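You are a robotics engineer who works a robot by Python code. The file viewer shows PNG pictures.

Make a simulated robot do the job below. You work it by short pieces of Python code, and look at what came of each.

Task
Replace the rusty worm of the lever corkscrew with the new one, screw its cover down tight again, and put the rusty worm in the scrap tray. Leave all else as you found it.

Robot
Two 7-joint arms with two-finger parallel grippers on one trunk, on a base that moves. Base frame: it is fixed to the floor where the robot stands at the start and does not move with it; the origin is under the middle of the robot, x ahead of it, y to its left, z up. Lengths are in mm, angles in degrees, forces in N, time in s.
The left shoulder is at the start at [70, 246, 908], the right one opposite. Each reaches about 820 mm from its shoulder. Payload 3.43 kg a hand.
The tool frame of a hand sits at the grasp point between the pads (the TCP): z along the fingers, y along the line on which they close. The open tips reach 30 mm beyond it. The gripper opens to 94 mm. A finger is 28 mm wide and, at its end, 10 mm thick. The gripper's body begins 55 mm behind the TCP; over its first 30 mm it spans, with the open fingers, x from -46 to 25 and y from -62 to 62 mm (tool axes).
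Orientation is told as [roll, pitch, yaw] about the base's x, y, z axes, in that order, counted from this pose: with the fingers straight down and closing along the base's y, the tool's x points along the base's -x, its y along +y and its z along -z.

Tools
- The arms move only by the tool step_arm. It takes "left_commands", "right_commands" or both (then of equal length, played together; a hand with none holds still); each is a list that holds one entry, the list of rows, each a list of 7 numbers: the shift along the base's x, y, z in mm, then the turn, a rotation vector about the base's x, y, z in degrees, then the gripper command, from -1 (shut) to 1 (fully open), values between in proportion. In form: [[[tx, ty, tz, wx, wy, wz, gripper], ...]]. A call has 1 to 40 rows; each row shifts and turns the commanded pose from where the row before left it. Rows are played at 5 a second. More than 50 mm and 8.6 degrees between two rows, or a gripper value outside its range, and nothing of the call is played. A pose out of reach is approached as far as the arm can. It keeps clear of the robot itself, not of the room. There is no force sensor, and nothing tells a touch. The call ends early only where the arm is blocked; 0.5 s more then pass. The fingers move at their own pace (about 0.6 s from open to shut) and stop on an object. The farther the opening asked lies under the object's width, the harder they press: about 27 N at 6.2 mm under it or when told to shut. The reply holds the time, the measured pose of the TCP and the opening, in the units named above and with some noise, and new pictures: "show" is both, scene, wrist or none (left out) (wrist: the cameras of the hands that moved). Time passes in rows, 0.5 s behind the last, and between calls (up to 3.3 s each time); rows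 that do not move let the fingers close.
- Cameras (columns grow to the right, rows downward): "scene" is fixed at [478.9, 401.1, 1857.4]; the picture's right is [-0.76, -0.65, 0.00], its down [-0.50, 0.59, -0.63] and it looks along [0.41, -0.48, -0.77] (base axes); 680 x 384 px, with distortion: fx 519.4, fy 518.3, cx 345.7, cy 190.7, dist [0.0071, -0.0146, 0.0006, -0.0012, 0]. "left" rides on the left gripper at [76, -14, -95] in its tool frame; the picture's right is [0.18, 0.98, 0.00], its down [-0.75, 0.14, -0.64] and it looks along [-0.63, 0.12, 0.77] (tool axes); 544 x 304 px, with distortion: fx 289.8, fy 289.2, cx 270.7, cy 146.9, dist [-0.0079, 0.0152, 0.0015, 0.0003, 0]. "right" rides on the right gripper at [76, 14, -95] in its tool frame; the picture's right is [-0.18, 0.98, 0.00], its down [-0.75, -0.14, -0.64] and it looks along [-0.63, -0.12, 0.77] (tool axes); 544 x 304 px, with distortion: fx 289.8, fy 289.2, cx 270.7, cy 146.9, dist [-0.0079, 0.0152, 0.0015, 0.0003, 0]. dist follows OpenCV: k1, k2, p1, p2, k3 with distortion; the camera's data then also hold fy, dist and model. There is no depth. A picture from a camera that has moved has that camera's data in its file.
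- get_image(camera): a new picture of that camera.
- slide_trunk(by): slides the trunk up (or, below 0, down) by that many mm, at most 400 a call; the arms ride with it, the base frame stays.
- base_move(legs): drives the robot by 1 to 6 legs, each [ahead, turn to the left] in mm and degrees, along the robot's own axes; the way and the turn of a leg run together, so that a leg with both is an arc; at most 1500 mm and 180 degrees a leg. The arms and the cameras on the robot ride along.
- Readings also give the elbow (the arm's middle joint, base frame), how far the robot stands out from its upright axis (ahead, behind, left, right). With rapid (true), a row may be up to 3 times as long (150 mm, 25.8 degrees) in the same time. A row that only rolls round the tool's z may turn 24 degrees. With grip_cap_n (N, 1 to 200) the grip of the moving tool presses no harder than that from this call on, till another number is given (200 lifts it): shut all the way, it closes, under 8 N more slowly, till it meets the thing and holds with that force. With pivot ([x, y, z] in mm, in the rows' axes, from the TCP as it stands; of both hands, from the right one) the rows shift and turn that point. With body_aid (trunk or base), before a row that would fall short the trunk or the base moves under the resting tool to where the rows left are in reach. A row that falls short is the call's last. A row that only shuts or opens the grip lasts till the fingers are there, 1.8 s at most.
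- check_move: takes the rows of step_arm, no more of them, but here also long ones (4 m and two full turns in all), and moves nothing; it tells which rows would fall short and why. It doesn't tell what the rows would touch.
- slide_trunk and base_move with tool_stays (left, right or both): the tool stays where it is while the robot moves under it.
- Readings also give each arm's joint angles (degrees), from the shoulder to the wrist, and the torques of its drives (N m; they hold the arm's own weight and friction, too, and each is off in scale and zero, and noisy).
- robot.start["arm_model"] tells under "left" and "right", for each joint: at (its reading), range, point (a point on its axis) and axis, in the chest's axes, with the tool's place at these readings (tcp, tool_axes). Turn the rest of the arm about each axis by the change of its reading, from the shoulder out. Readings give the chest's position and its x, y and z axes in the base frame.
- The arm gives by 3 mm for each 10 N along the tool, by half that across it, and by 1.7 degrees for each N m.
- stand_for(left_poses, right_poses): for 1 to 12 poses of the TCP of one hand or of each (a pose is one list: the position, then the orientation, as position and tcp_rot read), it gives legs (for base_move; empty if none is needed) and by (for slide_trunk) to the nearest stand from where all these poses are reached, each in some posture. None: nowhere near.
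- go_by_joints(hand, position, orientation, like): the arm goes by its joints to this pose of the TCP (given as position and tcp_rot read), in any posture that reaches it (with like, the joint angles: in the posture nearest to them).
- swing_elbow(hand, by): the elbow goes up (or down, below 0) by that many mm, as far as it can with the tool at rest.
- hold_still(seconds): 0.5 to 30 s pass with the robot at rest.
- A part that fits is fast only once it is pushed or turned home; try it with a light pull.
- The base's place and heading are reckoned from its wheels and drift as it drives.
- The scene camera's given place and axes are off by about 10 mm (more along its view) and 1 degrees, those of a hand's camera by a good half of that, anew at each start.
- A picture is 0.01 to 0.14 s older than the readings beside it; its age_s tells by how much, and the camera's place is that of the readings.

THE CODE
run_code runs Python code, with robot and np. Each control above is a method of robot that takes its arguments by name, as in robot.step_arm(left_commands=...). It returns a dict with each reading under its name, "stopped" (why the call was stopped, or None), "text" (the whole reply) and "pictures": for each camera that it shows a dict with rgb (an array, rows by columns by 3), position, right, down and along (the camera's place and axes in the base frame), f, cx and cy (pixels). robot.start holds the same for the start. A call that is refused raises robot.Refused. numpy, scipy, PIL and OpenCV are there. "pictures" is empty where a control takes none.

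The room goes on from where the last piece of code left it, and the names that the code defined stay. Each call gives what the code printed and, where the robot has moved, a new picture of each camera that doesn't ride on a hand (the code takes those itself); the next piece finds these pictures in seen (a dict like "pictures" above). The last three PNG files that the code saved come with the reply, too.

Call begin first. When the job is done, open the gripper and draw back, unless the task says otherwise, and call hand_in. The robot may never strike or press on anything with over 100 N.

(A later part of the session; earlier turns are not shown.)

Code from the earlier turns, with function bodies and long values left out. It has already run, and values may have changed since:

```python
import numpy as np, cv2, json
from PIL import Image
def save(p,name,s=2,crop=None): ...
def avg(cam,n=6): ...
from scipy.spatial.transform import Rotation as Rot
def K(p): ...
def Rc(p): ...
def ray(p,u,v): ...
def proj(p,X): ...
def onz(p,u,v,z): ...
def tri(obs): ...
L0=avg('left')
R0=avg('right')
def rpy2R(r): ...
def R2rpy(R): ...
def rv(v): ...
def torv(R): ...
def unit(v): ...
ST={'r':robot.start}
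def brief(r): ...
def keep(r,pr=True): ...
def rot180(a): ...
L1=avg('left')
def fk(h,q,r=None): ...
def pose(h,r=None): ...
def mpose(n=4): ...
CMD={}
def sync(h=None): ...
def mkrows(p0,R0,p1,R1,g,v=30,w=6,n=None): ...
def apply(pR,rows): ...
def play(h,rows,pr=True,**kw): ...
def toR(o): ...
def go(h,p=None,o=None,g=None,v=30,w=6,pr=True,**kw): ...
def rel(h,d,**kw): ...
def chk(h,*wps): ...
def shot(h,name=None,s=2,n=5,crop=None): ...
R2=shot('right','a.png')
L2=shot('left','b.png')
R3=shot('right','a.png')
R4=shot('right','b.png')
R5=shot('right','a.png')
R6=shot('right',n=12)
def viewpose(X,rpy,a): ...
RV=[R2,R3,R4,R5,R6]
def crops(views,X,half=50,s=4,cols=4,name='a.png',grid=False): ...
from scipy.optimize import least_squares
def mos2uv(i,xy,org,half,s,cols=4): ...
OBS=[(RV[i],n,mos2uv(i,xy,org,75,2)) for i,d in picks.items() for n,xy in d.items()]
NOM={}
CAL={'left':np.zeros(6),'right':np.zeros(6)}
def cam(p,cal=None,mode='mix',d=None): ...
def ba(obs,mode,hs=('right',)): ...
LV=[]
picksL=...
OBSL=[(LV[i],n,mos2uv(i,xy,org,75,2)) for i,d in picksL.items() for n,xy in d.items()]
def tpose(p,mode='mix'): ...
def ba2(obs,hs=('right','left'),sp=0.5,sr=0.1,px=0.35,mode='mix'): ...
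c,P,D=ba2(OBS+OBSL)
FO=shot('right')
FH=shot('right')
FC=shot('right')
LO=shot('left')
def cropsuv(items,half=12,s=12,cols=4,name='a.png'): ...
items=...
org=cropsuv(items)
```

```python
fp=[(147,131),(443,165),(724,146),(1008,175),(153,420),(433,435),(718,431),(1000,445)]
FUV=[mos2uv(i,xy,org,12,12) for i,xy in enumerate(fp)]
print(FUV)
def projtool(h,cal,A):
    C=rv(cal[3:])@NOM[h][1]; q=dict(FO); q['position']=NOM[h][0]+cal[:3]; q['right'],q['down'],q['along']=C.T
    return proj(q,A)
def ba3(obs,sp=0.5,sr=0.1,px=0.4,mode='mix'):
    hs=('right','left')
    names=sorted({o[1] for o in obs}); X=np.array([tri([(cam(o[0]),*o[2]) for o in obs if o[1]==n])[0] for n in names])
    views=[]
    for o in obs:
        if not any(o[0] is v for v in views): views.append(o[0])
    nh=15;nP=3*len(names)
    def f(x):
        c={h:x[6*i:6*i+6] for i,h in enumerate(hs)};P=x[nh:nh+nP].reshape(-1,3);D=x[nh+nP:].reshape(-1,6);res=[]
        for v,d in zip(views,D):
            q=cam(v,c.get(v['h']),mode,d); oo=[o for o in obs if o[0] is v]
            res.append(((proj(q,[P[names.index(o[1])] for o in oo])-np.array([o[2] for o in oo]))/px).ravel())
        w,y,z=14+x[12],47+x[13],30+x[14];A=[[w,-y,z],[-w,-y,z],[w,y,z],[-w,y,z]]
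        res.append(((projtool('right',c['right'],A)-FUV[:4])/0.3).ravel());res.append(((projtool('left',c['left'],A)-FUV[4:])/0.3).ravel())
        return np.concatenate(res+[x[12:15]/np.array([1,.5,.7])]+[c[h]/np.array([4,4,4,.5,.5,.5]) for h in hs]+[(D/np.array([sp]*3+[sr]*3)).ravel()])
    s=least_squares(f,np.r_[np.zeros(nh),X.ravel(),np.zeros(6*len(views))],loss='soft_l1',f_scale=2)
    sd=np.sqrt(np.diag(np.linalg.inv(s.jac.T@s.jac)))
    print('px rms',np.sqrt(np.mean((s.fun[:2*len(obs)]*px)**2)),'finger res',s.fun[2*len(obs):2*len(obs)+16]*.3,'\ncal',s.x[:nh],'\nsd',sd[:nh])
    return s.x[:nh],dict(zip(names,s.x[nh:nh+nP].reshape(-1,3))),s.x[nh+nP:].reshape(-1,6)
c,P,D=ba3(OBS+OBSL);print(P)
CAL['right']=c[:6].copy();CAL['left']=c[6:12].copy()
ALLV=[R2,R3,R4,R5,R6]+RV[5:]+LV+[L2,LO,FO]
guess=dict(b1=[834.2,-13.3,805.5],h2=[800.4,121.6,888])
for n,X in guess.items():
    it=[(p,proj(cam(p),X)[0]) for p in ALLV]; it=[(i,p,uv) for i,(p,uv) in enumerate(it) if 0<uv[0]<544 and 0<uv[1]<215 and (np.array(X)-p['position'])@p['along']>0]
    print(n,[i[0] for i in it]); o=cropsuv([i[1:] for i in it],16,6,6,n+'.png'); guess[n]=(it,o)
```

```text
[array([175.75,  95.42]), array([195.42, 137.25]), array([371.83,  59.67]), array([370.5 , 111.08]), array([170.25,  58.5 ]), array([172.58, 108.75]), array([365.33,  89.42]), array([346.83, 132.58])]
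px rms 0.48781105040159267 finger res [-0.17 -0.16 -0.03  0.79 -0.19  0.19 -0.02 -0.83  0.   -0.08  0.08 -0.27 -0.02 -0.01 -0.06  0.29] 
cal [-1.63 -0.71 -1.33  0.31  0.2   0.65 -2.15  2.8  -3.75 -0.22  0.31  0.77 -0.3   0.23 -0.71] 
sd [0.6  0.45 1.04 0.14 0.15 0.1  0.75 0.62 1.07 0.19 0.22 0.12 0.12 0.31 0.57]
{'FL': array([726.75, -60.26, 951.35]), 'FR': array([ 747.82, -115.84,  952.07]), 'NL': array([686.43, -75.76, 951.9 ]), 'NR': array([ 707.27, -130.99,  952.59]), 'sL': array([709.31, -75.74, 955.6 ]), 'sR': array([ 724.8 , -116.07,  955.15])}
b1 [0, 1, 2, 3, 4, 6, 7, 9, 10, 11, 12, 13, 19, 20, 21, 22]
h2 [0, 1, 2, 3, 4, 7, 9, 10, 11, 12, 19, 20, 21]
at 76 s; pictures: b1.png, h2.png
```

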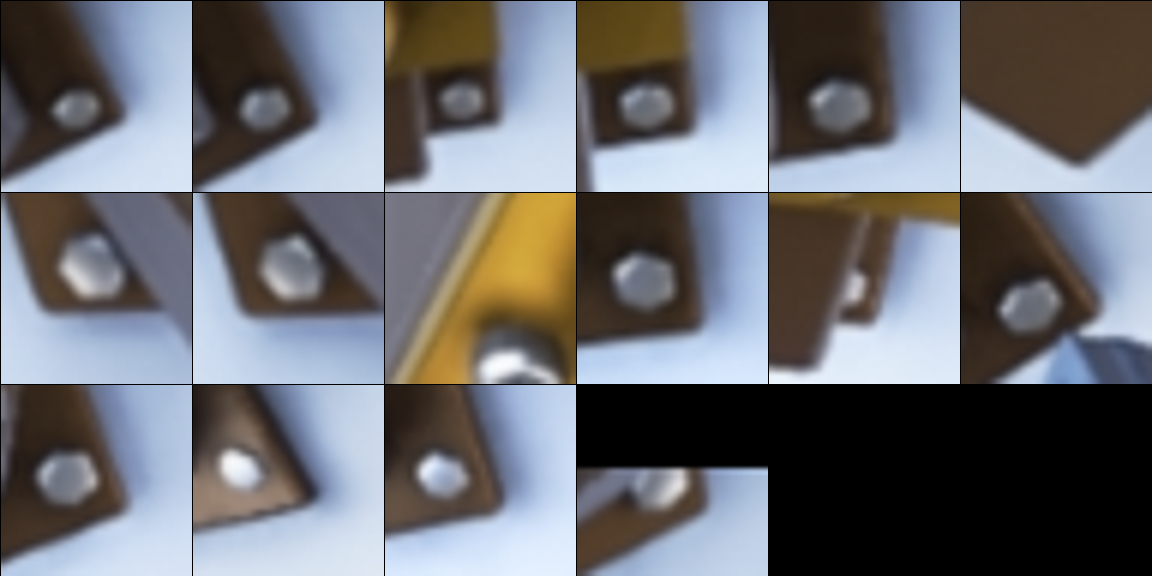

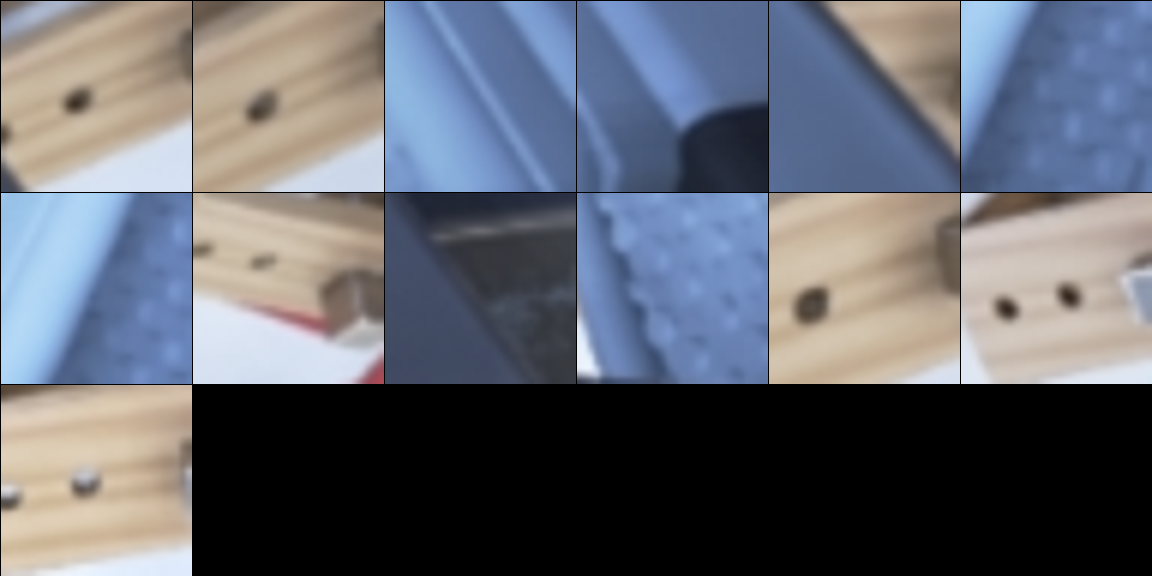

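```python
ex={'b1':{0:(76,108),1:(264,108),2:(462,100),3:(646,105),4:(839,105),6:(92,266),7:(293,268),9:(645,281),11:(1029,305),12:(68,477),13:(241,468),14:(442,474)},
'h2':{0:(78,101),1:(262,106),7:(264,263),10:(811,305),11:(1069,296),12:(86,482)}}
OBSX=[]
for n,d in ex.items():
    it,o=guess[n]
    for i,xy in d.items(): OBSX.append((it[i][1],n,mos2uv(i,xy,o,16,6,6)))
c,P,D=ba3(OBS+OBSL+OBSX);print(P)
CAL['right']=c[:6].copy();CAL['left']=c[6:12].copy()
print('hfront',tri([(cam(R3),275.5,193.5),(cam(L2),43.5,132.7),(cam(FC),339.7,165)]))
print('leg',onz(L0,302,5,0),onz(L0,117,48,0),onz(R0,263,70,0),onz(cam(R2),206,46,0))
print(robot.stand_for(right_poses=[[1120,-185,830,0,0,-59],[1120,-185,950,0,0,-59]])['text'])
```

```text
px rms 0.47071807014488637 finger res [-0.24 -0.28 -0.05  0.69 -0.13  0.25 -0.03 -0.71  0.06 -0.02  0.1  -0.21  0.07  0.04 -0.15  0.17] 
cal [-1.41 -0.55 -0.88  0.39  0.08  0.63 -1.48  1.95 -3.02 -0.49 -0.01  0.65 -0.28  0.22 -0.48] 
sd [0.51 0.29 0.76 0.08 0.1  0.09 0.54 0.34 0.76 0.1  0.12 0.09 0.1  0.23 0.53]
{'FL': array([726.76, -60.36, 951.5 ]), 'FR': array([ 747.84, -115.84,  952.26]), 'NL': array([686.54, -75.87, 951.96]), 'NR': array([ 707.37, -130.98,  952.74]), 'b1': array([832.48, -20.75, 812.48]), 'h2': array([806.79, 122.29, 877.92]), 'sL': array([709.35, -75.83, 955.65]), 'sR': array([ 724.85, -116.08,  955.27])}
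hfront (array([1118.82, -179.98,  806.41]), [1.415641292745392, 1.7836746568208093, 0.5140307486985676])
leg [663.31 283.18  -0.  ] [ 980.69 -464.91    0.  ] [ 963.97 -446.89    0.  ] [ 970.6  -467.77    0.  ]
legs: [[225.0, 0.0], [0.0, 15.0]]
by: 0.0
at 76 s; pictures: scene
```

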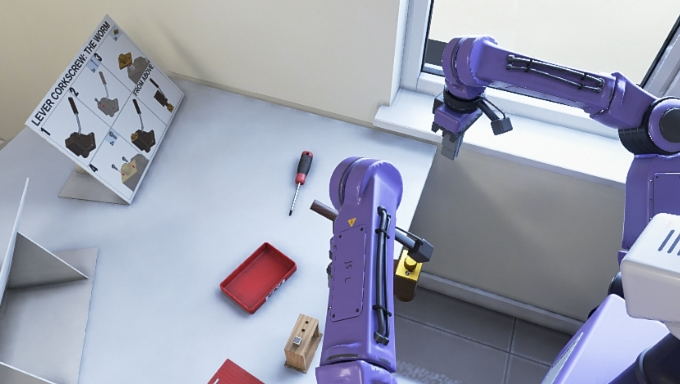

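```python
go('right',g=1)
r=keep(robot.base_move(legs=[[130,0],[0,20]]))
sync()
print(r['stands out'])
chk('right',([1050,-230,1050],[0,0,-20]),([1122,-187,950],[0,0,-59]),([1122,-187,825],[0,0,-59]))
```

```text
right cmd [ 760. -250. 1150.] [0. 0. 0.] err [ 0.6 -2.2 -2.4] [0.1 0.  0.1] op 93.8 q [147.7, 41.5, 56.3, 85.4, -4.5, -128.8, 81.5] elb [488.3, -417.1, 1245.3]
t 79.7 stopped None base [407.1, 4.9, 19.7] chest z 1057.2
  left [800.6, 210.9, 1148.5] [-0.1, -0.2, 20.3] op 94.2 q [149.6, 18.9, 60.4, 84.9, 2.4, -114.7, 90.7] elb [511.4, 373.8, 1293.6]
  right [946.8, -69.2, 1147.4] [0.0, 0.0, 20.3] op 93.8 q [147.1, 41.9, 57.5, 85.5, -4.5, -129.7, 82.5] elb [748.0, -323.6, 1241.4]
[534.0, 272.0, 393.0, 500.0]
every row is in reach
at 80 s; pictures: scene
```

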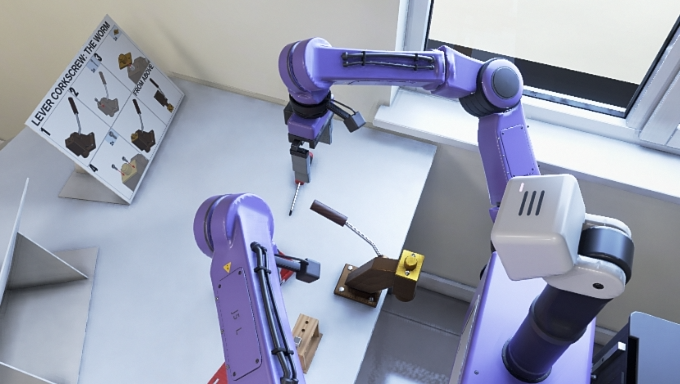

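```python
go('right',[1050,-230,1100],[0,0,20])
go('right',[1100,-225,920],[0,0,25])
D1=shot('right','a.png')
go('right',[1125,-190,900],[0,0,-59])
D2=shot('right','b.png')
go('right',[1110,-160,880],[0,0,25])
D3=shot('right','c.png')
```

```text
right cmd [1050. -230. 1100.] [ 0.  0. 20.] err [ 0.1 -1.4 -0. ] [-0.  -0.  -0.1] op 93.8 q [138.5, 54.5, 55.9, 69.9, -17.7, -134.6, 60.4] elb [764.1, -365.5, 1188.8]
right cmd [1100. -225.  920.] [ 0.  0. 25.] err [-2.8 -0.9  0.6] [ 0.22 -0.01  0.  ] op 93.8 q [114.1, 57.4, 61.7, 70.3, -41.9, -105.5, 37.7] elb [791.9, -364.6, 1121.4]
right cmd [1125. -190.  900.] [  0.   0. -59.] err [ 0.1 -0.2  0.1] [-0.1   0.17 -0.2 ] op 93.8 q [115.7, 44.7, 47.7, 59.9, -33.2, -96.1, 114.2] elb [814.7, -312.5, 1137.6]
right cmd [1110. -160.  880.] [ 0.  0. 25.] err [-1.4 -2.5  2.1] [-0.18 -0.08  0.  ] op 93.8 q [108.0, 48.4, 61.7, 66.8, -43.5, -98.0, 39.1] elb [816.9, -321.5, 1110.7]
at 90 s; pictures: scene, a.png, b.png, c.png
```

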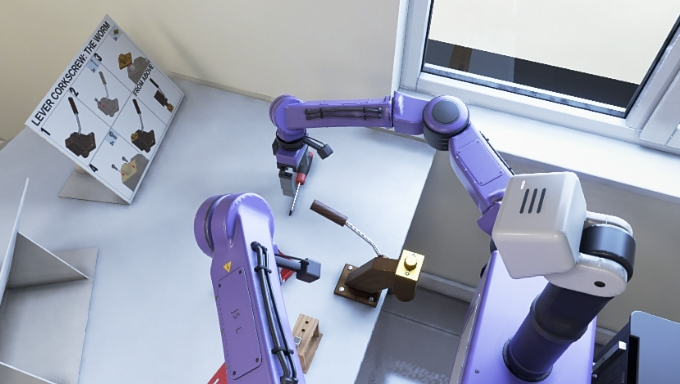

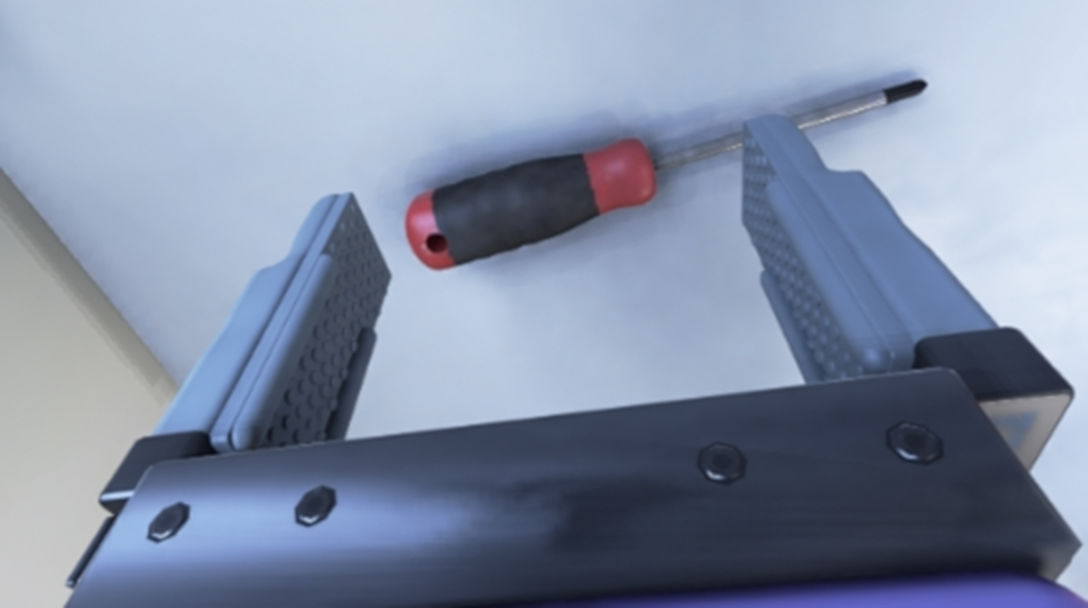

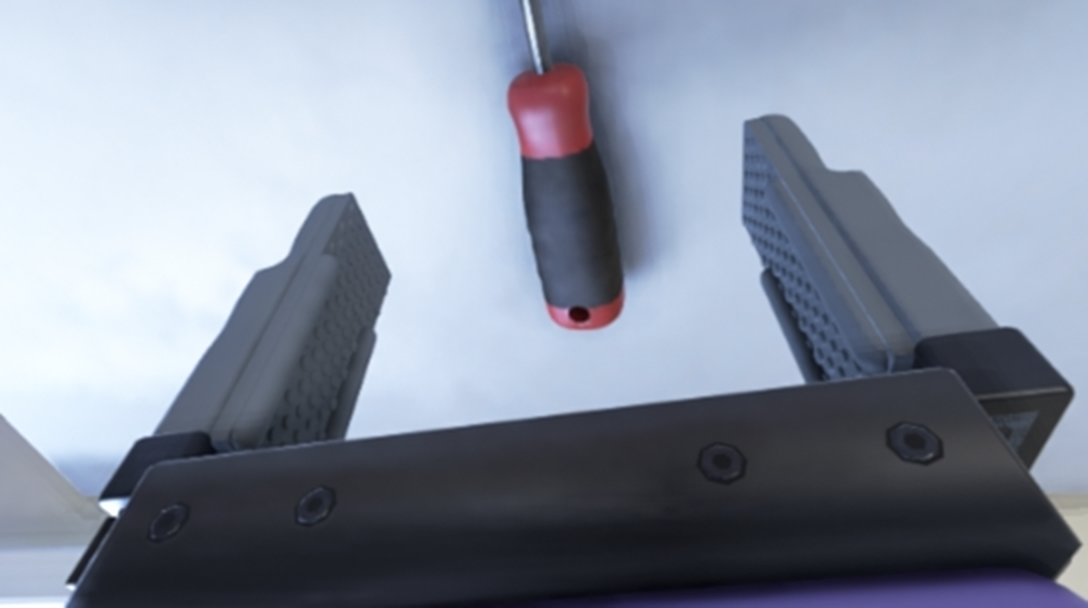

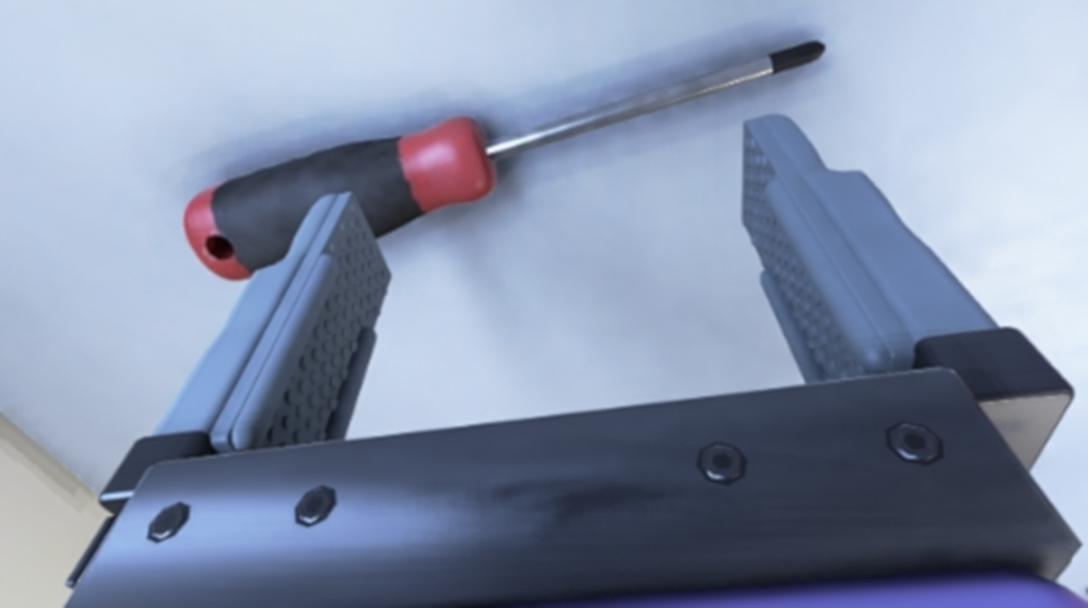

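```python
def T2(*obs): return tri([(cam(p),u/2-0.5,v/2-0.5) for p,u,v in obs])
tip=T2((D1,928,84),(D3,826,46));print('tip',tip)
bl=T2((D1,886,96),(D3,772,65));print('black',bl)
hf=T2((D1,655,165),(D3,488,151),(D2,543,73));print('hf',hf)
ho=T2((D1,436,242),(D3,219,246),(D2,579,314));print('hole',ho)
save(D3,'a.png',12,(370,5,425,50))
def rect(p,c,ax,z,L=(-120,120),W=(-30,30),s=5):
    ax=unit([ax[0],ax[1],0]);n=np.array([-ax[1],ax[0],0]);a,b=np.meshgrid(np.arange(L[0],L[1],1/s),np.arange(W[0],W[1],1/s))
    X=np.array([c[0],c[1],z])+a[...,None]*ax-b[...,None]*n
    uv=proj(cam(p) if 'h' in p else p,X.reshape(-1,3)).reshape(a.shape+(2,)).astype(np.float32)
    return cv2.remap(p['rgb'],uv[...,0],uv[...,1],cv2.INTER_CUBIC)
ax=unit(hf[0]-tip[0]);print(ax,np.degrees(np.arctan2(ax[1],ax[0])),np.linalg.norm(hf[0]-tip[0]))
Image.fromarray(np.vstack([rect(p,hf[0],ax,hf[0][2]) for p in [D1,D2,D3]])).save('b.png')
```

```text
tip (array([1064.73,  -93.75,  808.99]), [0.28787735292572075, 0.2878773529255235])
black (array([1072.26, -106.42,  810.36]), [0.7525648845878472, 0.7525648845878402])
hf (array([1117.18, -178.89,  812.59]), [1.1238776449041608, 0.5584122086681109, 0.7948717935210363])
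hole (array([1160.05, -255.29,  830.31]), [0.164748264789414, 0.33811413052226247, 0.2134063760742703])
[ 0.52 -0.85  0.04] -58.36490771242026 100.06459368906178
at 90 s; pictures: a.png, b.png
```

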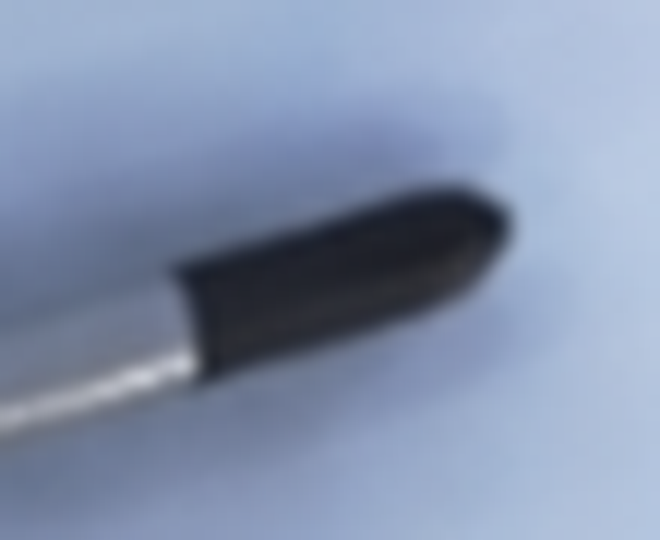

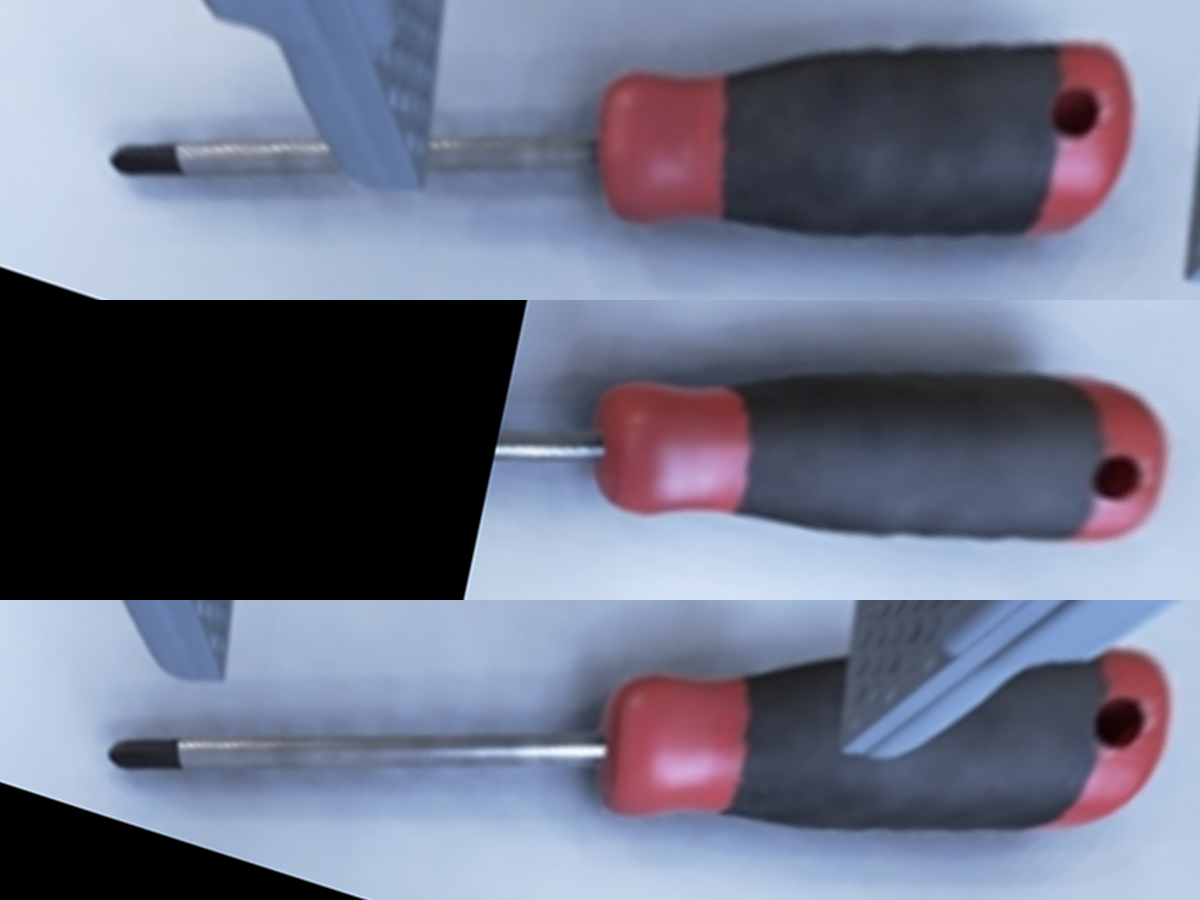

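```python
SD0=dict(tip=tip[0],hf=hf[0],base=ST['r']['robot x, y, heading'])
axh=unit([ax[0],ax[1],0]); yawS=np.degrees(np.arctan2(ax[1],ax[0]))
G=hf[0]+16*axh; SD0['G']=G.copy(); SD0['yaw']=yawS
def gcmd(mm): return float(np.clip(mm/47-1,-1,1))
go('right',[G[0],G[1],890],[0,0,yawS],g=gcmd(55))
go('right',[G[0],G[1],850],v=10)
D4=shot('right','a.png')
print(G,tpose(D4)[0])
```

```text
right cmd [1125.57 -192.52  890.  ] [  0.     0.   -58.36] err [-0.47 -1.48  1.8 ] [-0.14  0.03  0.26] op 55.0 q [114.1, 45.6, 48.9, 60.7, -35.5, -94.6, 113.1] elb [815.8, -315.2, 1131.3]
right cmd [1125.57 -192.52  850.  ] [  0.     0.   -58.36] err [-1.17 -1.58  1.7 ] [-0.28  0.06  0.26] op 55.0 q [110.5, 45.4, 47.5, 60.9, -37.5, -88.6, 110.4] elb [817.8, -312.8, 1118.2]
[1125.57 -192.52  812.59] [1124.37 -194.34  850.83]
at 94 s; pictures: scene, a.png
```

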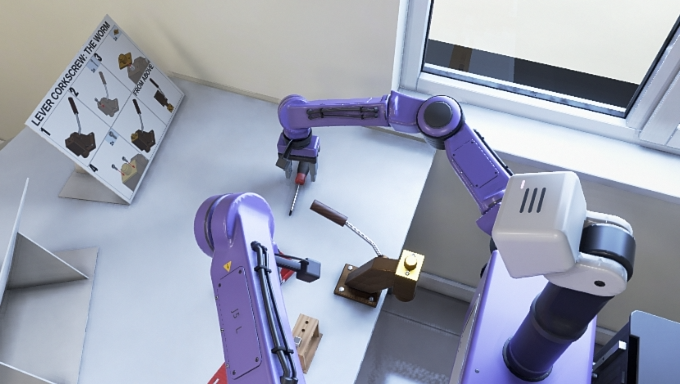

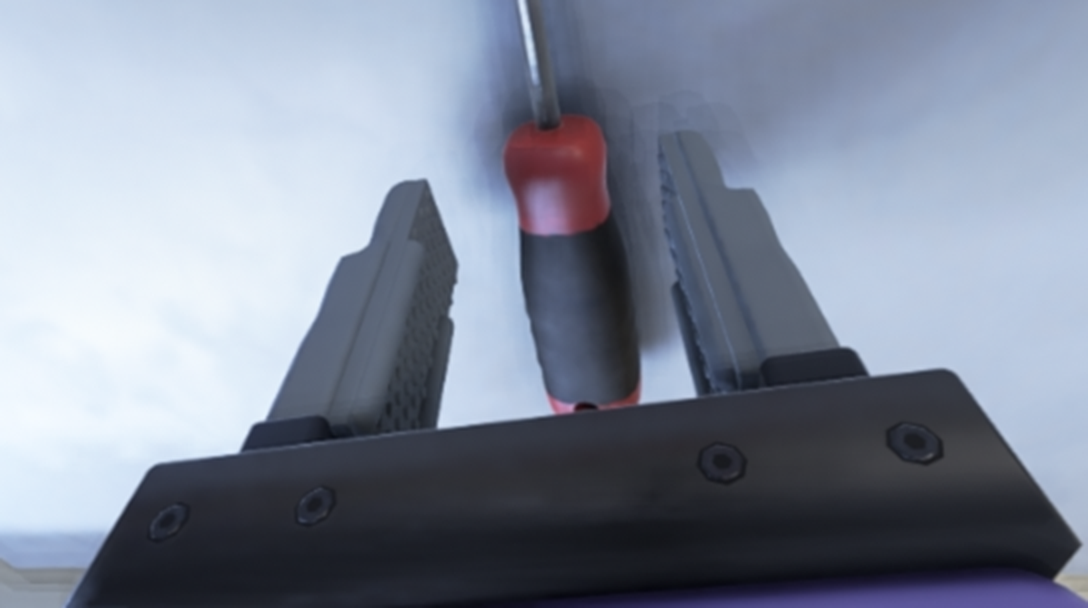

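```python
def trim(h,p,k=1.0):
    t,R=tpose(p); e=t-p['tcp']; CMD[h]=(CMD[h][0]+k*e, rv(k*torv(R@p['R'].T))@CMD[h][1]); return e
trim('right',D4)
go('right',[G[0],G[1],834],[0,0,yawS],v=5)
D5=shot('right')
play('right',[[0,0,0,0,0,0,gcmd(32)]])
play('right',[[0,0,0,0,0,0,-1]]*2)
D6=shot('right','a.png')
SD0['grip']=tpose(D6)
rel('right',[0,0,30],v=8)
D7=shot('right','b.png')
```

```text
right cmd [1125.57 -192.52  834.  ] [  0.     0.   -58.36] err [0.43 0.52 1.4 ] [ 0.46 -0.18 -0.24] op 55.0 q [108.6, 44.9, 47.4, 59.9, -37.6, -86.0, 109.3] elb [824.5, -309.0, 1113.8]
right cmd [1125.57 -192.52  834.  ] [  0.     0.   -58.36] err [-0.17  0.72  1.  ] [ 0.41 -0.1  -0.24] op 32.0 q [108.2, 45.3, 48.8, 60.1, -38.4, -86.7, 110.0] elb [823.0, -316.3, 1110.2]
right cmd [1125.57 -192.52  834.  ] [  0.     0.   -58.36] err [-0.17  0.62  0.9 ] [ 0.45  0.04 -0.24] op 26.6 q [108.1, 45.3, 48.8, 60.0, -38.3, -86.7, 109.9] elb [823.0, -316.3, 1110.2]
right cmd [1125.57 -192.52  864.  ] [  0.     0.   -58.36] err [ 1.53  0.82 -0.5 ] [ 0.36 -0.01 -0.24] op 26.6 q [111.6, 45.3, 48.1, 60.2, -36.2, -90.4, 111.2] elb [822.3, -310.4, 1125.7]
at 98 s; pictures: scene, a.png, b.png
```

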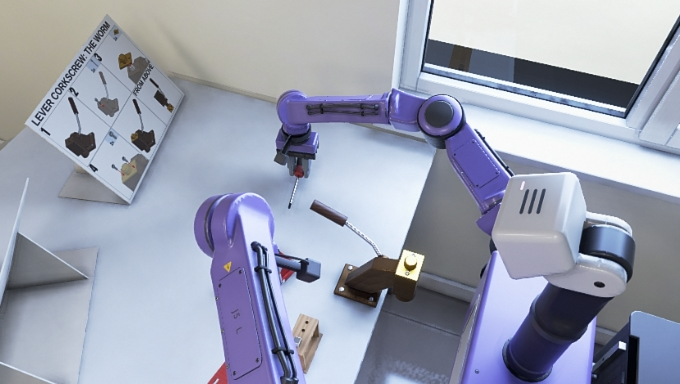

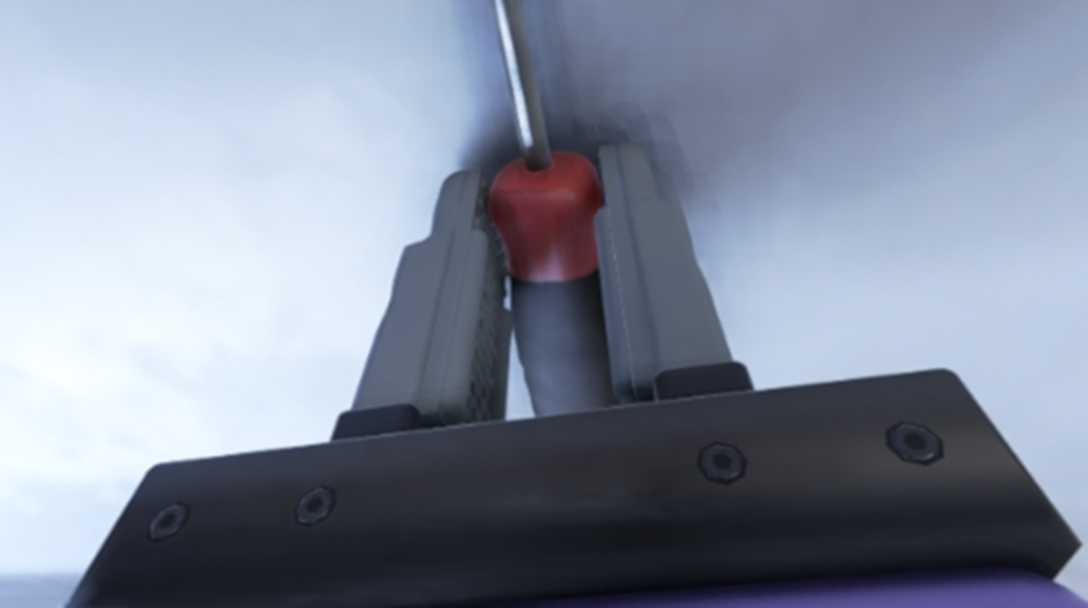

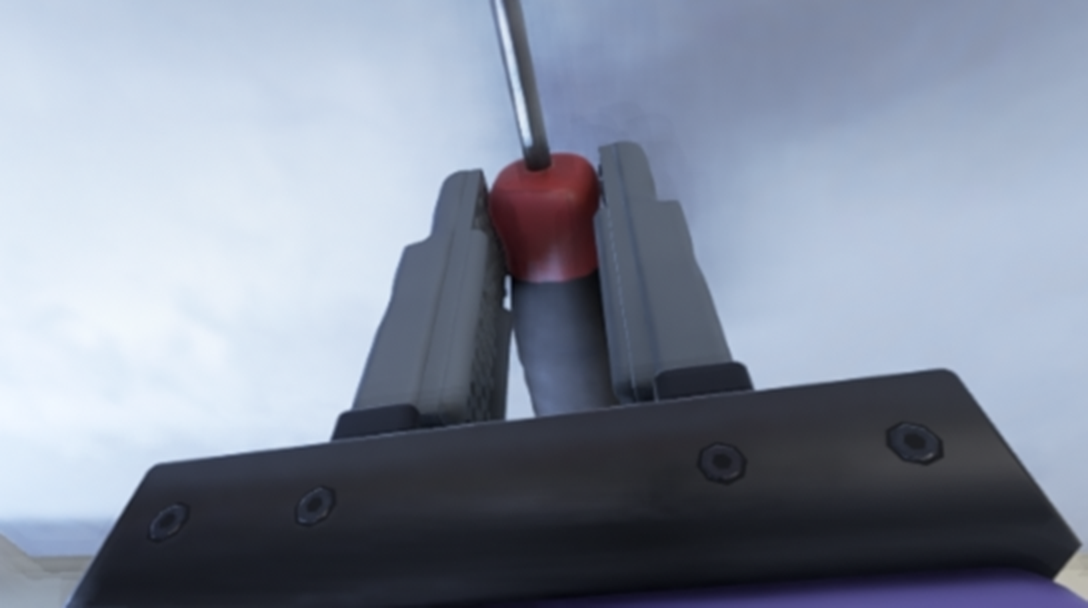

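```python
go('right',[1100,-195,1000],v=25)
go('right',[980,-230,1100],[0,0,-20],v=25)
r=keep(robot.base_move(legs=[[0,-12],[-90,0]]))
keep(robot.slide_trunk(by=70))
sync()
chk('right',([800,-150,1130],[0,0,40]),([780,-50,1100],[0,-90,55]))
```

```text
right cmd [1100. -195. 1000.] [  0.     0.   -58.36] err [-1.1 -0.8  2.7] [ 0.41 -0.1  -0.24] op 0.0 q [128.7, 47.4, 47.6, 65.0, -26.6, -110.0, 122.2] elb [790.5, -333.3, 1176.6]
right cmd [ 980. -230. 1100.] [  0.   0. -20.] err [0.4 2.1 1.5] [ 0.38 -0.14 -0.3 ] op 0.0 q [153.5, 63.5, 47.5, 89.9, -14.2, -135.7, 111.2] elb [721.2, -413.3, 1179.8]
t 104.3 stopped None base [316.3, -10.3, 7.8] chest z 1058.3
  left [749.5, 111.0, 1148.8] [-0.1, -0.1, 8.1] op 94.2 q [149.5, 19.0, 60.4, 85.1, 2.2, -114.4, 90.6] elb [498.0, 330.3, 1292.5]
  right [832.6, -357.3, 1101.0] [0.3, 0.3, -32.5] op 0.0 q [153.5, 63.4, 47.4, 89.7, -14.1, -135.7, 111.1] elb [537.4, -480.8, 1185.1]
t 105.8 stopped None base [316.3, -10.3, 7.8] chest z 1129.8
  left [747.9, 111.5, 1218.4] [-0.1, -0.2, 8.1] op 94.2 q [149.5, 19.1, 60.4, 85.3, 2.0, -114.1, 90.5] elb [499.2, 333.6, 1364.6]
  right [830.4, -357.2, 1172.0] [0.3, 0.2, -32.5] op 0.0 q [153.2, 63.5, 47.8, 89.8, -14.2, -135.8, 111.3] elb [536.3, -481.4, 1254.0]
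every row is in reach
at 106 s; pictures: scene
```

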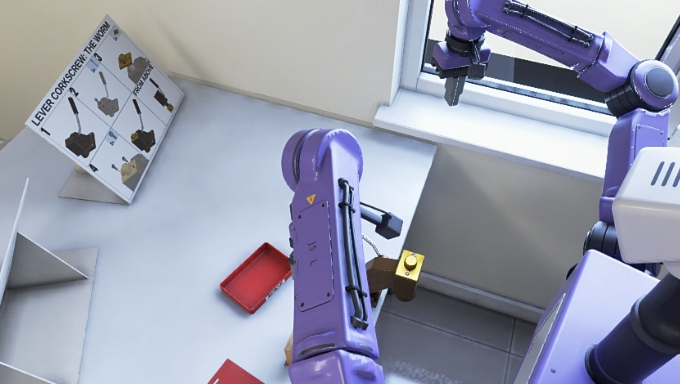

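```python
go('right',g=1)
go('left',[650,330,1220],[0,0,8])
A=shot('left','a.png')
go('right',[880,-280,1172],[0,0,10])
B=shot('right','b.png')
S1=avg('scene');save(S1,'c.png',2)
```

```text
right cmd [ 830.72 -356.58 1172.15] [  0.3    0.21 -32.48] err [ 0.58 -1.62  0.65] [ 0.05  0.07 -0.02] op 94.0 q [153.3, 63.4, 47.6, 89.6, -14.1, -135.8, 111.2] elb [539.1, -479.6, 1253.1]
left cmd [ 650.  330. 1220.] [0. 0. 8.] err [-0.2 -0.9  1.6] [ 0.01 -0.1   0.  ] op 94.2 q [162.7, 60.6, 54.6, 107.5, 5.0, -141.9, 98.9] elb [385.7, 489.5, 1280.7]
right cmd [ 880. -280. 1172.] [ 0.  0. 10.] err [ 1.8 -1.4 -0.2] [ 0.2   0.03 -0.1 ] op 94.0 q [135.8, 51.2, 62.8, 79.7, -16.3, -132.2, 71.5] elb [600.1, -431.5, 1265.5]
at 111 s; pictures: scene, a.png, b.png, c.png
```

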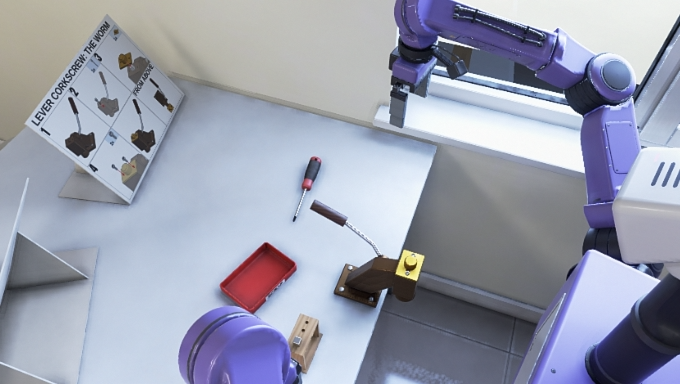

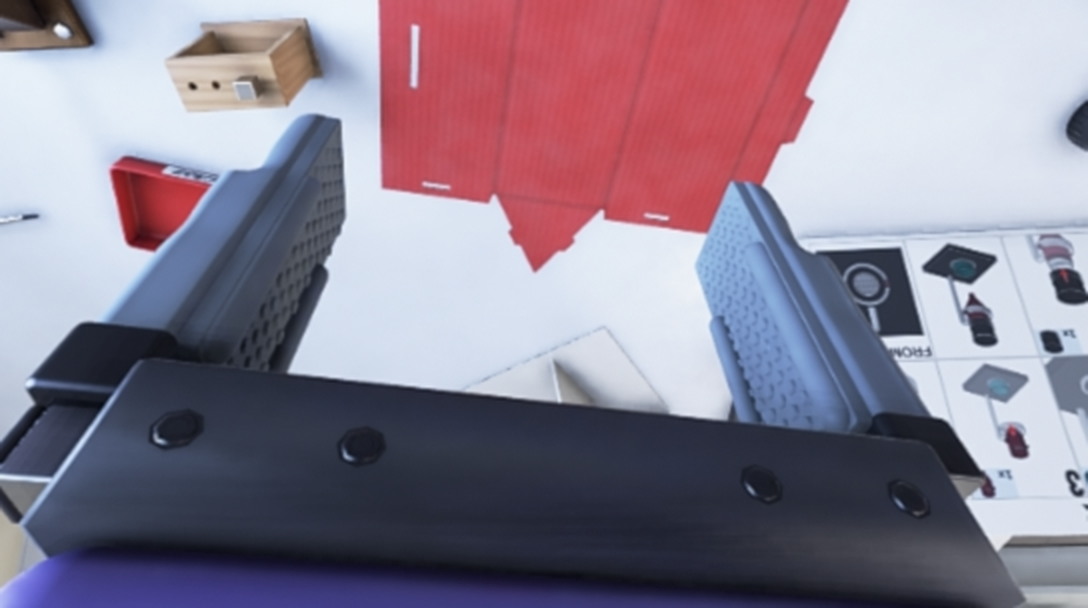

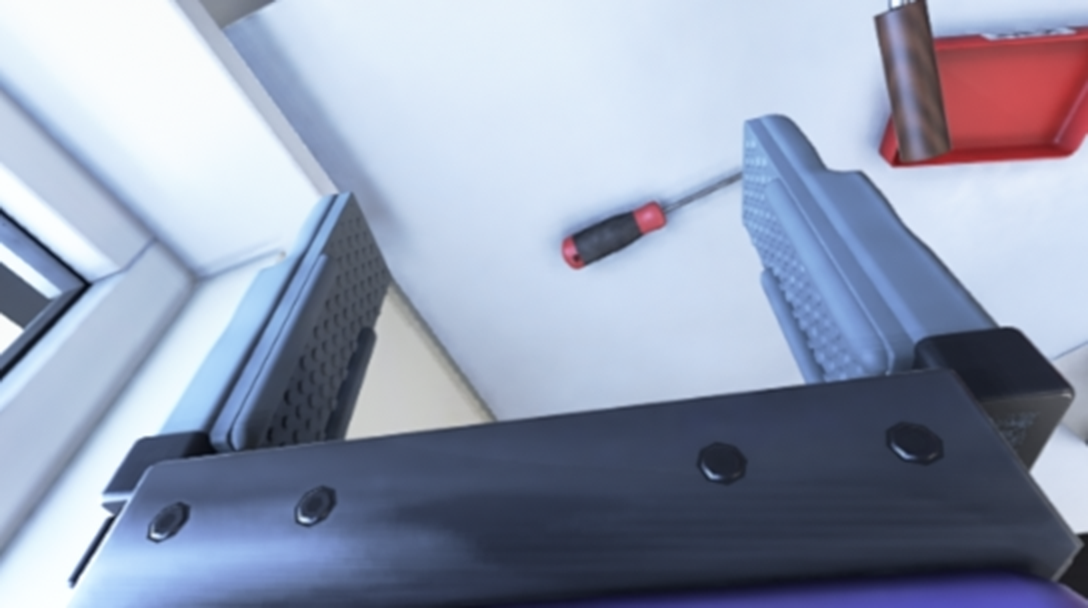

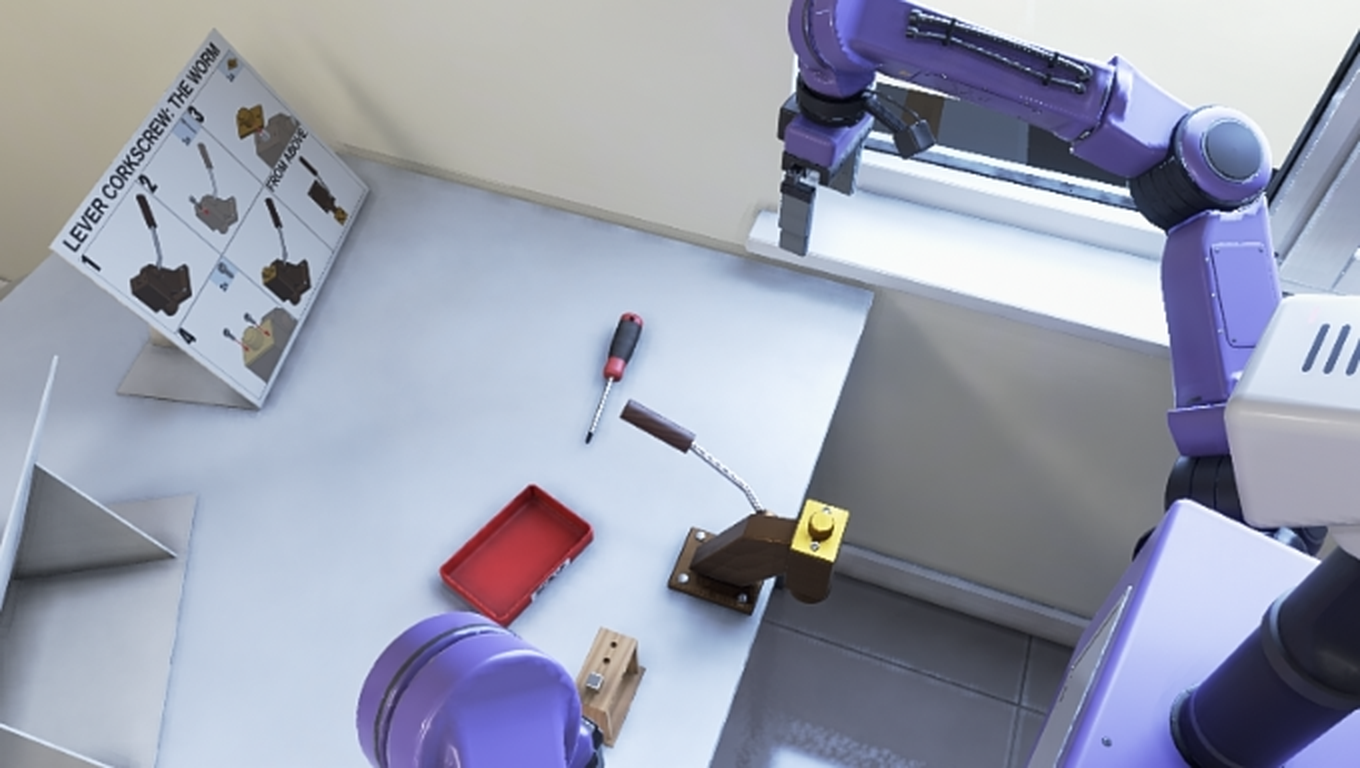

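```python
print('hf',T2((D1,655,165),(D3,488,151),(D2,543,73),(D4,549,127)))
def toolray(p,u,v):
    q=cam(p);o,d=ray(q,u,v);t,R=tpose(p);return R.T@(o-t),R.T@d
for p,uv in [(D6,(539,166)),(D7,(539,166))]:
    o,d=toolray(p,uv[0]/2-.5,uv[1]/2-.5)
    for x in [12,14,16,18,20]: print(o+d*(x-o[0])/d[0])
print('slot',T2((L1,679,115),(L2,522,147)) if 'h' in L1 else '', T2((L2,522,147),(A,437,185)),T2((L2,747,152),(A,657,216)),T2((L2,626,227),(A,535,272)))
save(D5,'a.png',6,(200,30,350,210));save(D6,'b.png',6,(200,30,350,210));save(D7,'c.png',6,(200,30,350,210))
```

```text
hf (array([1117.48, -178.85,  812.16]), [1.2610404326496356, 0.5907508065006872, 0.623999628985879, 0.43556168410311413])
[12.   -0.43 28.64]
[14.    0.02 24.67]
[16.    0.47 20.71]
[18.    0.92 16.74]
[20.    1.37 12.78]
[12.   -0.43 28.64]
[14.    0.02 24.67]
[16.    0.47 20.71]
[18.    0.92 16.74]
[20.    1.37 12.78]
slot  (array([892.33, 298.83, 789.88]), [0.6317096338261612, 0.631709633826074]) (array([859.38, 532.92, 786.73]), [0.09784258995752483, 0.09784258995757887]) (array([965.97, 428.66, 796.26]), [0.2976918254627419, 0.297691825462866])
at 111 s; pictures: a.png, b.png, c.png
```

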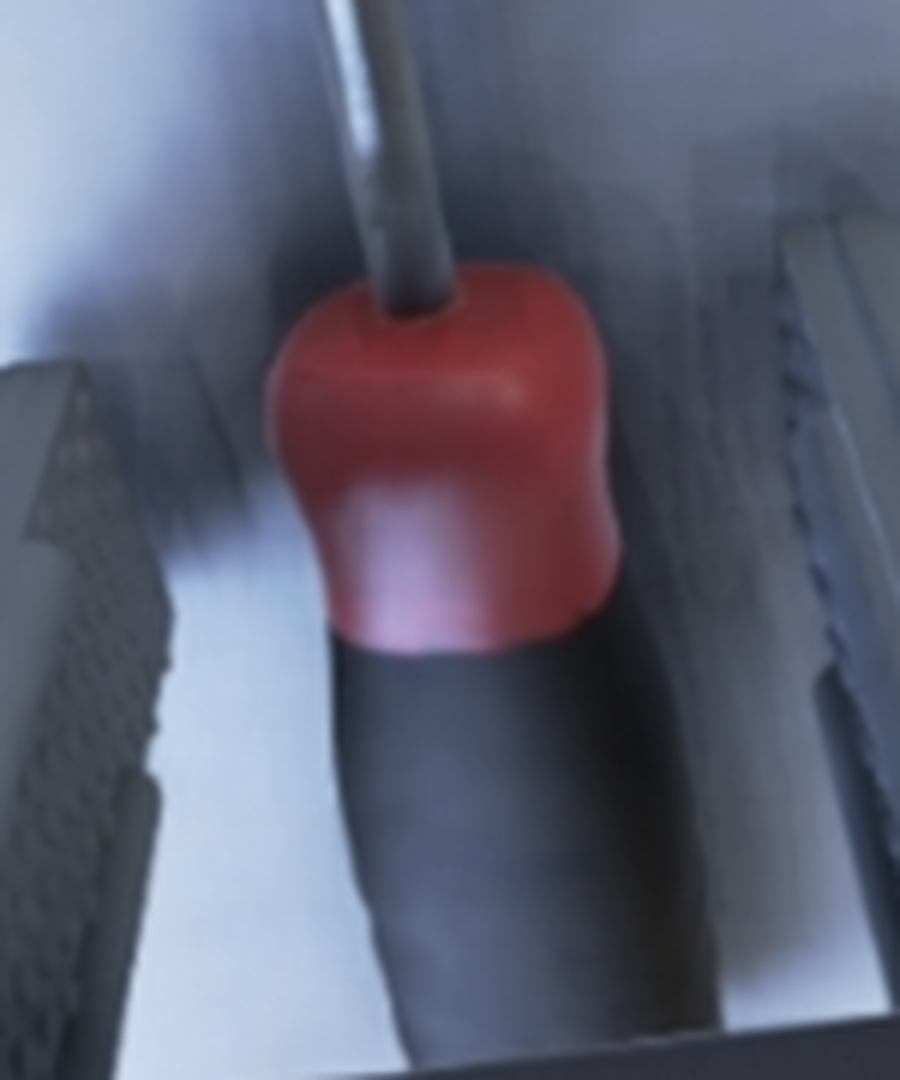

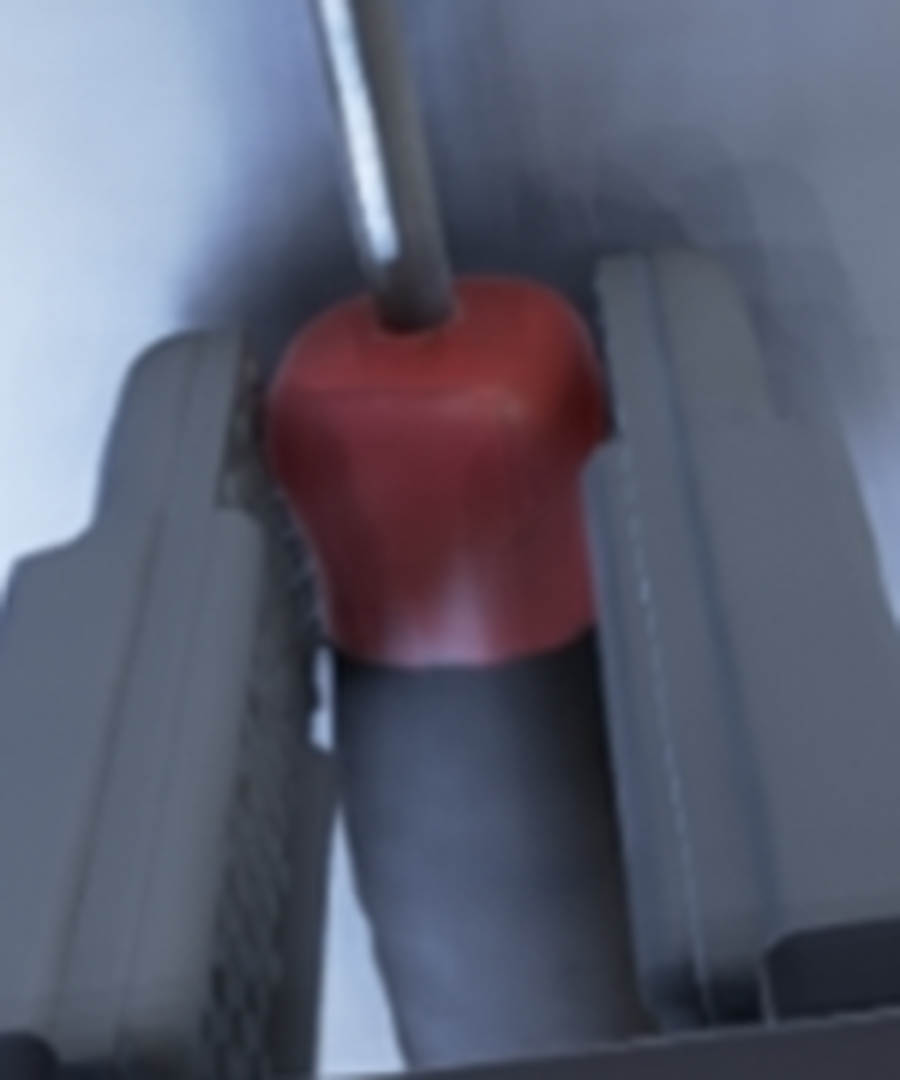

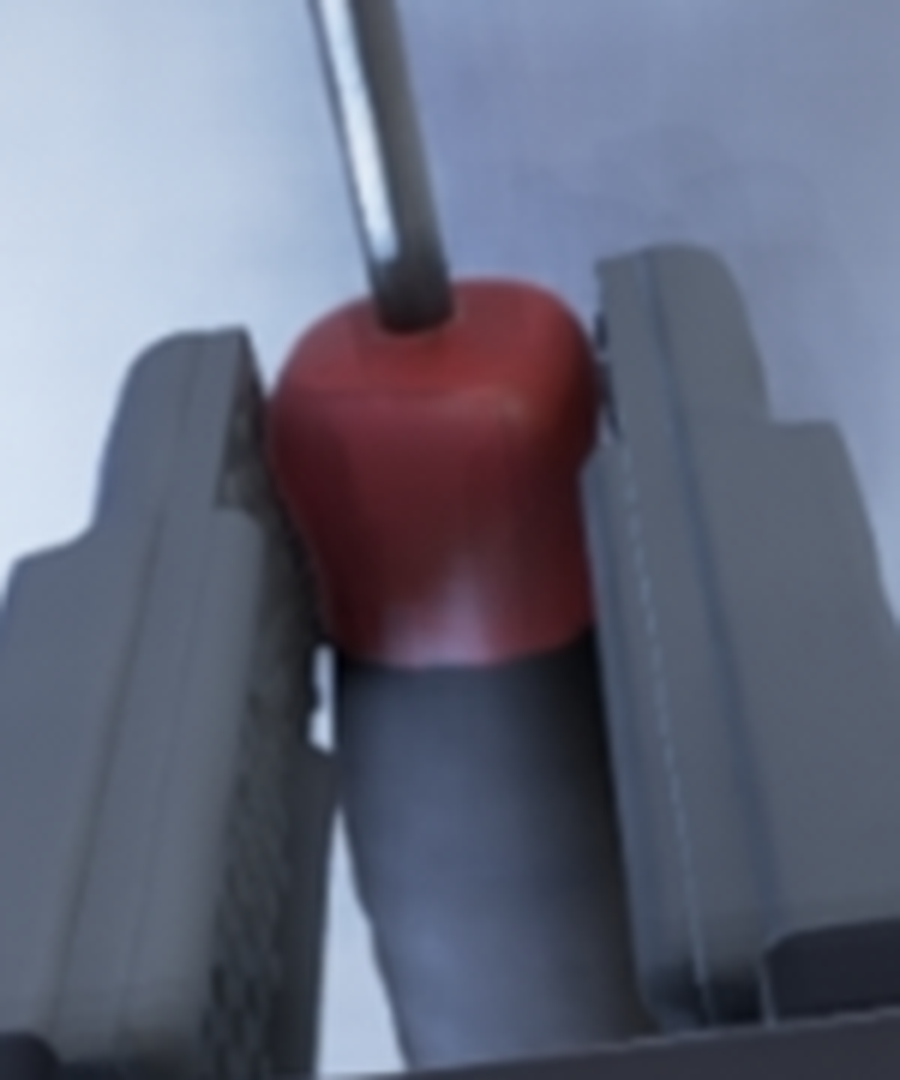

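```python
keep(robot.slide_trunk(by=-70))
r=keep(robot.base_move(legs=[[90,0],[0,12]]))
sync()
go('right',[1050,-230,1100],[0,0,20])
go('right',[1085,-200,900],[0,0,25])
E1=shot('right','a.png')
go('right',[1100,-175,900],[0,0,-63])
E2=shot('right','b.png')
go('right',[1100,-175,900],[0,0,-130])
E3=shot('right','c.png')
```

```text
t 112.7 stopped None base [316.3, -10.3, 7.8] chest z 1060.0
  left [649.9, 330.1, 1152.1] [0.0, -0.1, 8.1] op 94.2 q [161.1, 61.0, 56.4, 107.5, 5.3, -143.1, 100.2] elb [388.9, 489.6, 1206.9]
  right [881.9, -280.3, 1102.5] [0.2, 0.0, 9.9] op 94.0 q [135.8, 51.1, 62.9, 79.6, -16.1, -132.5, 71.7] elb [598.7, -432.1, 1194.1]
t 114.9 stopped None base [406.3, 1.5, 19.8] chest z 1059.9
  left [658.5, 404.8, 1150.9] [0.0, 0.0, 20.2] op 94.2 q [161.1, 61.1, 56.4, 107.6, 5.2, -143.1, 100.2] elb [370.2, 508.0, 1209.1]
  right [1014.2, -143.8, 1102.7] [0.0, 0.0, 22.0] op 94.0 q [135.8, 51.1, 62.8, 79.6, -16.1, -132.3, 71.6] elb [769.2, -349.6, 1195.8]
right cmd [1050. -230. 1100.] [ 0.  0. 20.] err [-0.7 -0.6 -1.6] [0.31 0.33 0.2 ] op 94.0 q [134.8, 55.9, 61.8, 70.2, -18.6, -137.4, 63.0] elb [766.9, -366.0, 1178.9]
right cmd [1085. -200.  900.] [ 0.  0. 25.] err [ 1.3  1.  -1.5] [0.36 0.17 0.  ] op 94.0 q [109.2, 58.0, 66.4, 75.1, -45.7, -103.6, 42.0] elb [796.4, -366.4, 1106.9]
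right cmd [1100. -175.  900.] [  0.   0. -63.] err [ 1.4  1.2 -1.3] [ 0.22  0.22 -0.3 ] op 94.0 q [116.4, 48.8, 51.8, 69.5, -38.2, -96.1, 125.2] elb [808.8, -331.1, 1137.3]
right cmd [1100. -175.  900.] [   0.    0. -130.] err [ 0.6  1.9 -1.6] [-0.06 -0.08 -0.  ] op 94.0 q [131.5, 31.0, 13.8, 70.0, -12.3, -77.4, 172.9] elb [798.9, -267.2, 1204.2]
at 125 s; pictures: scene, a.png, b.png, c.png
```

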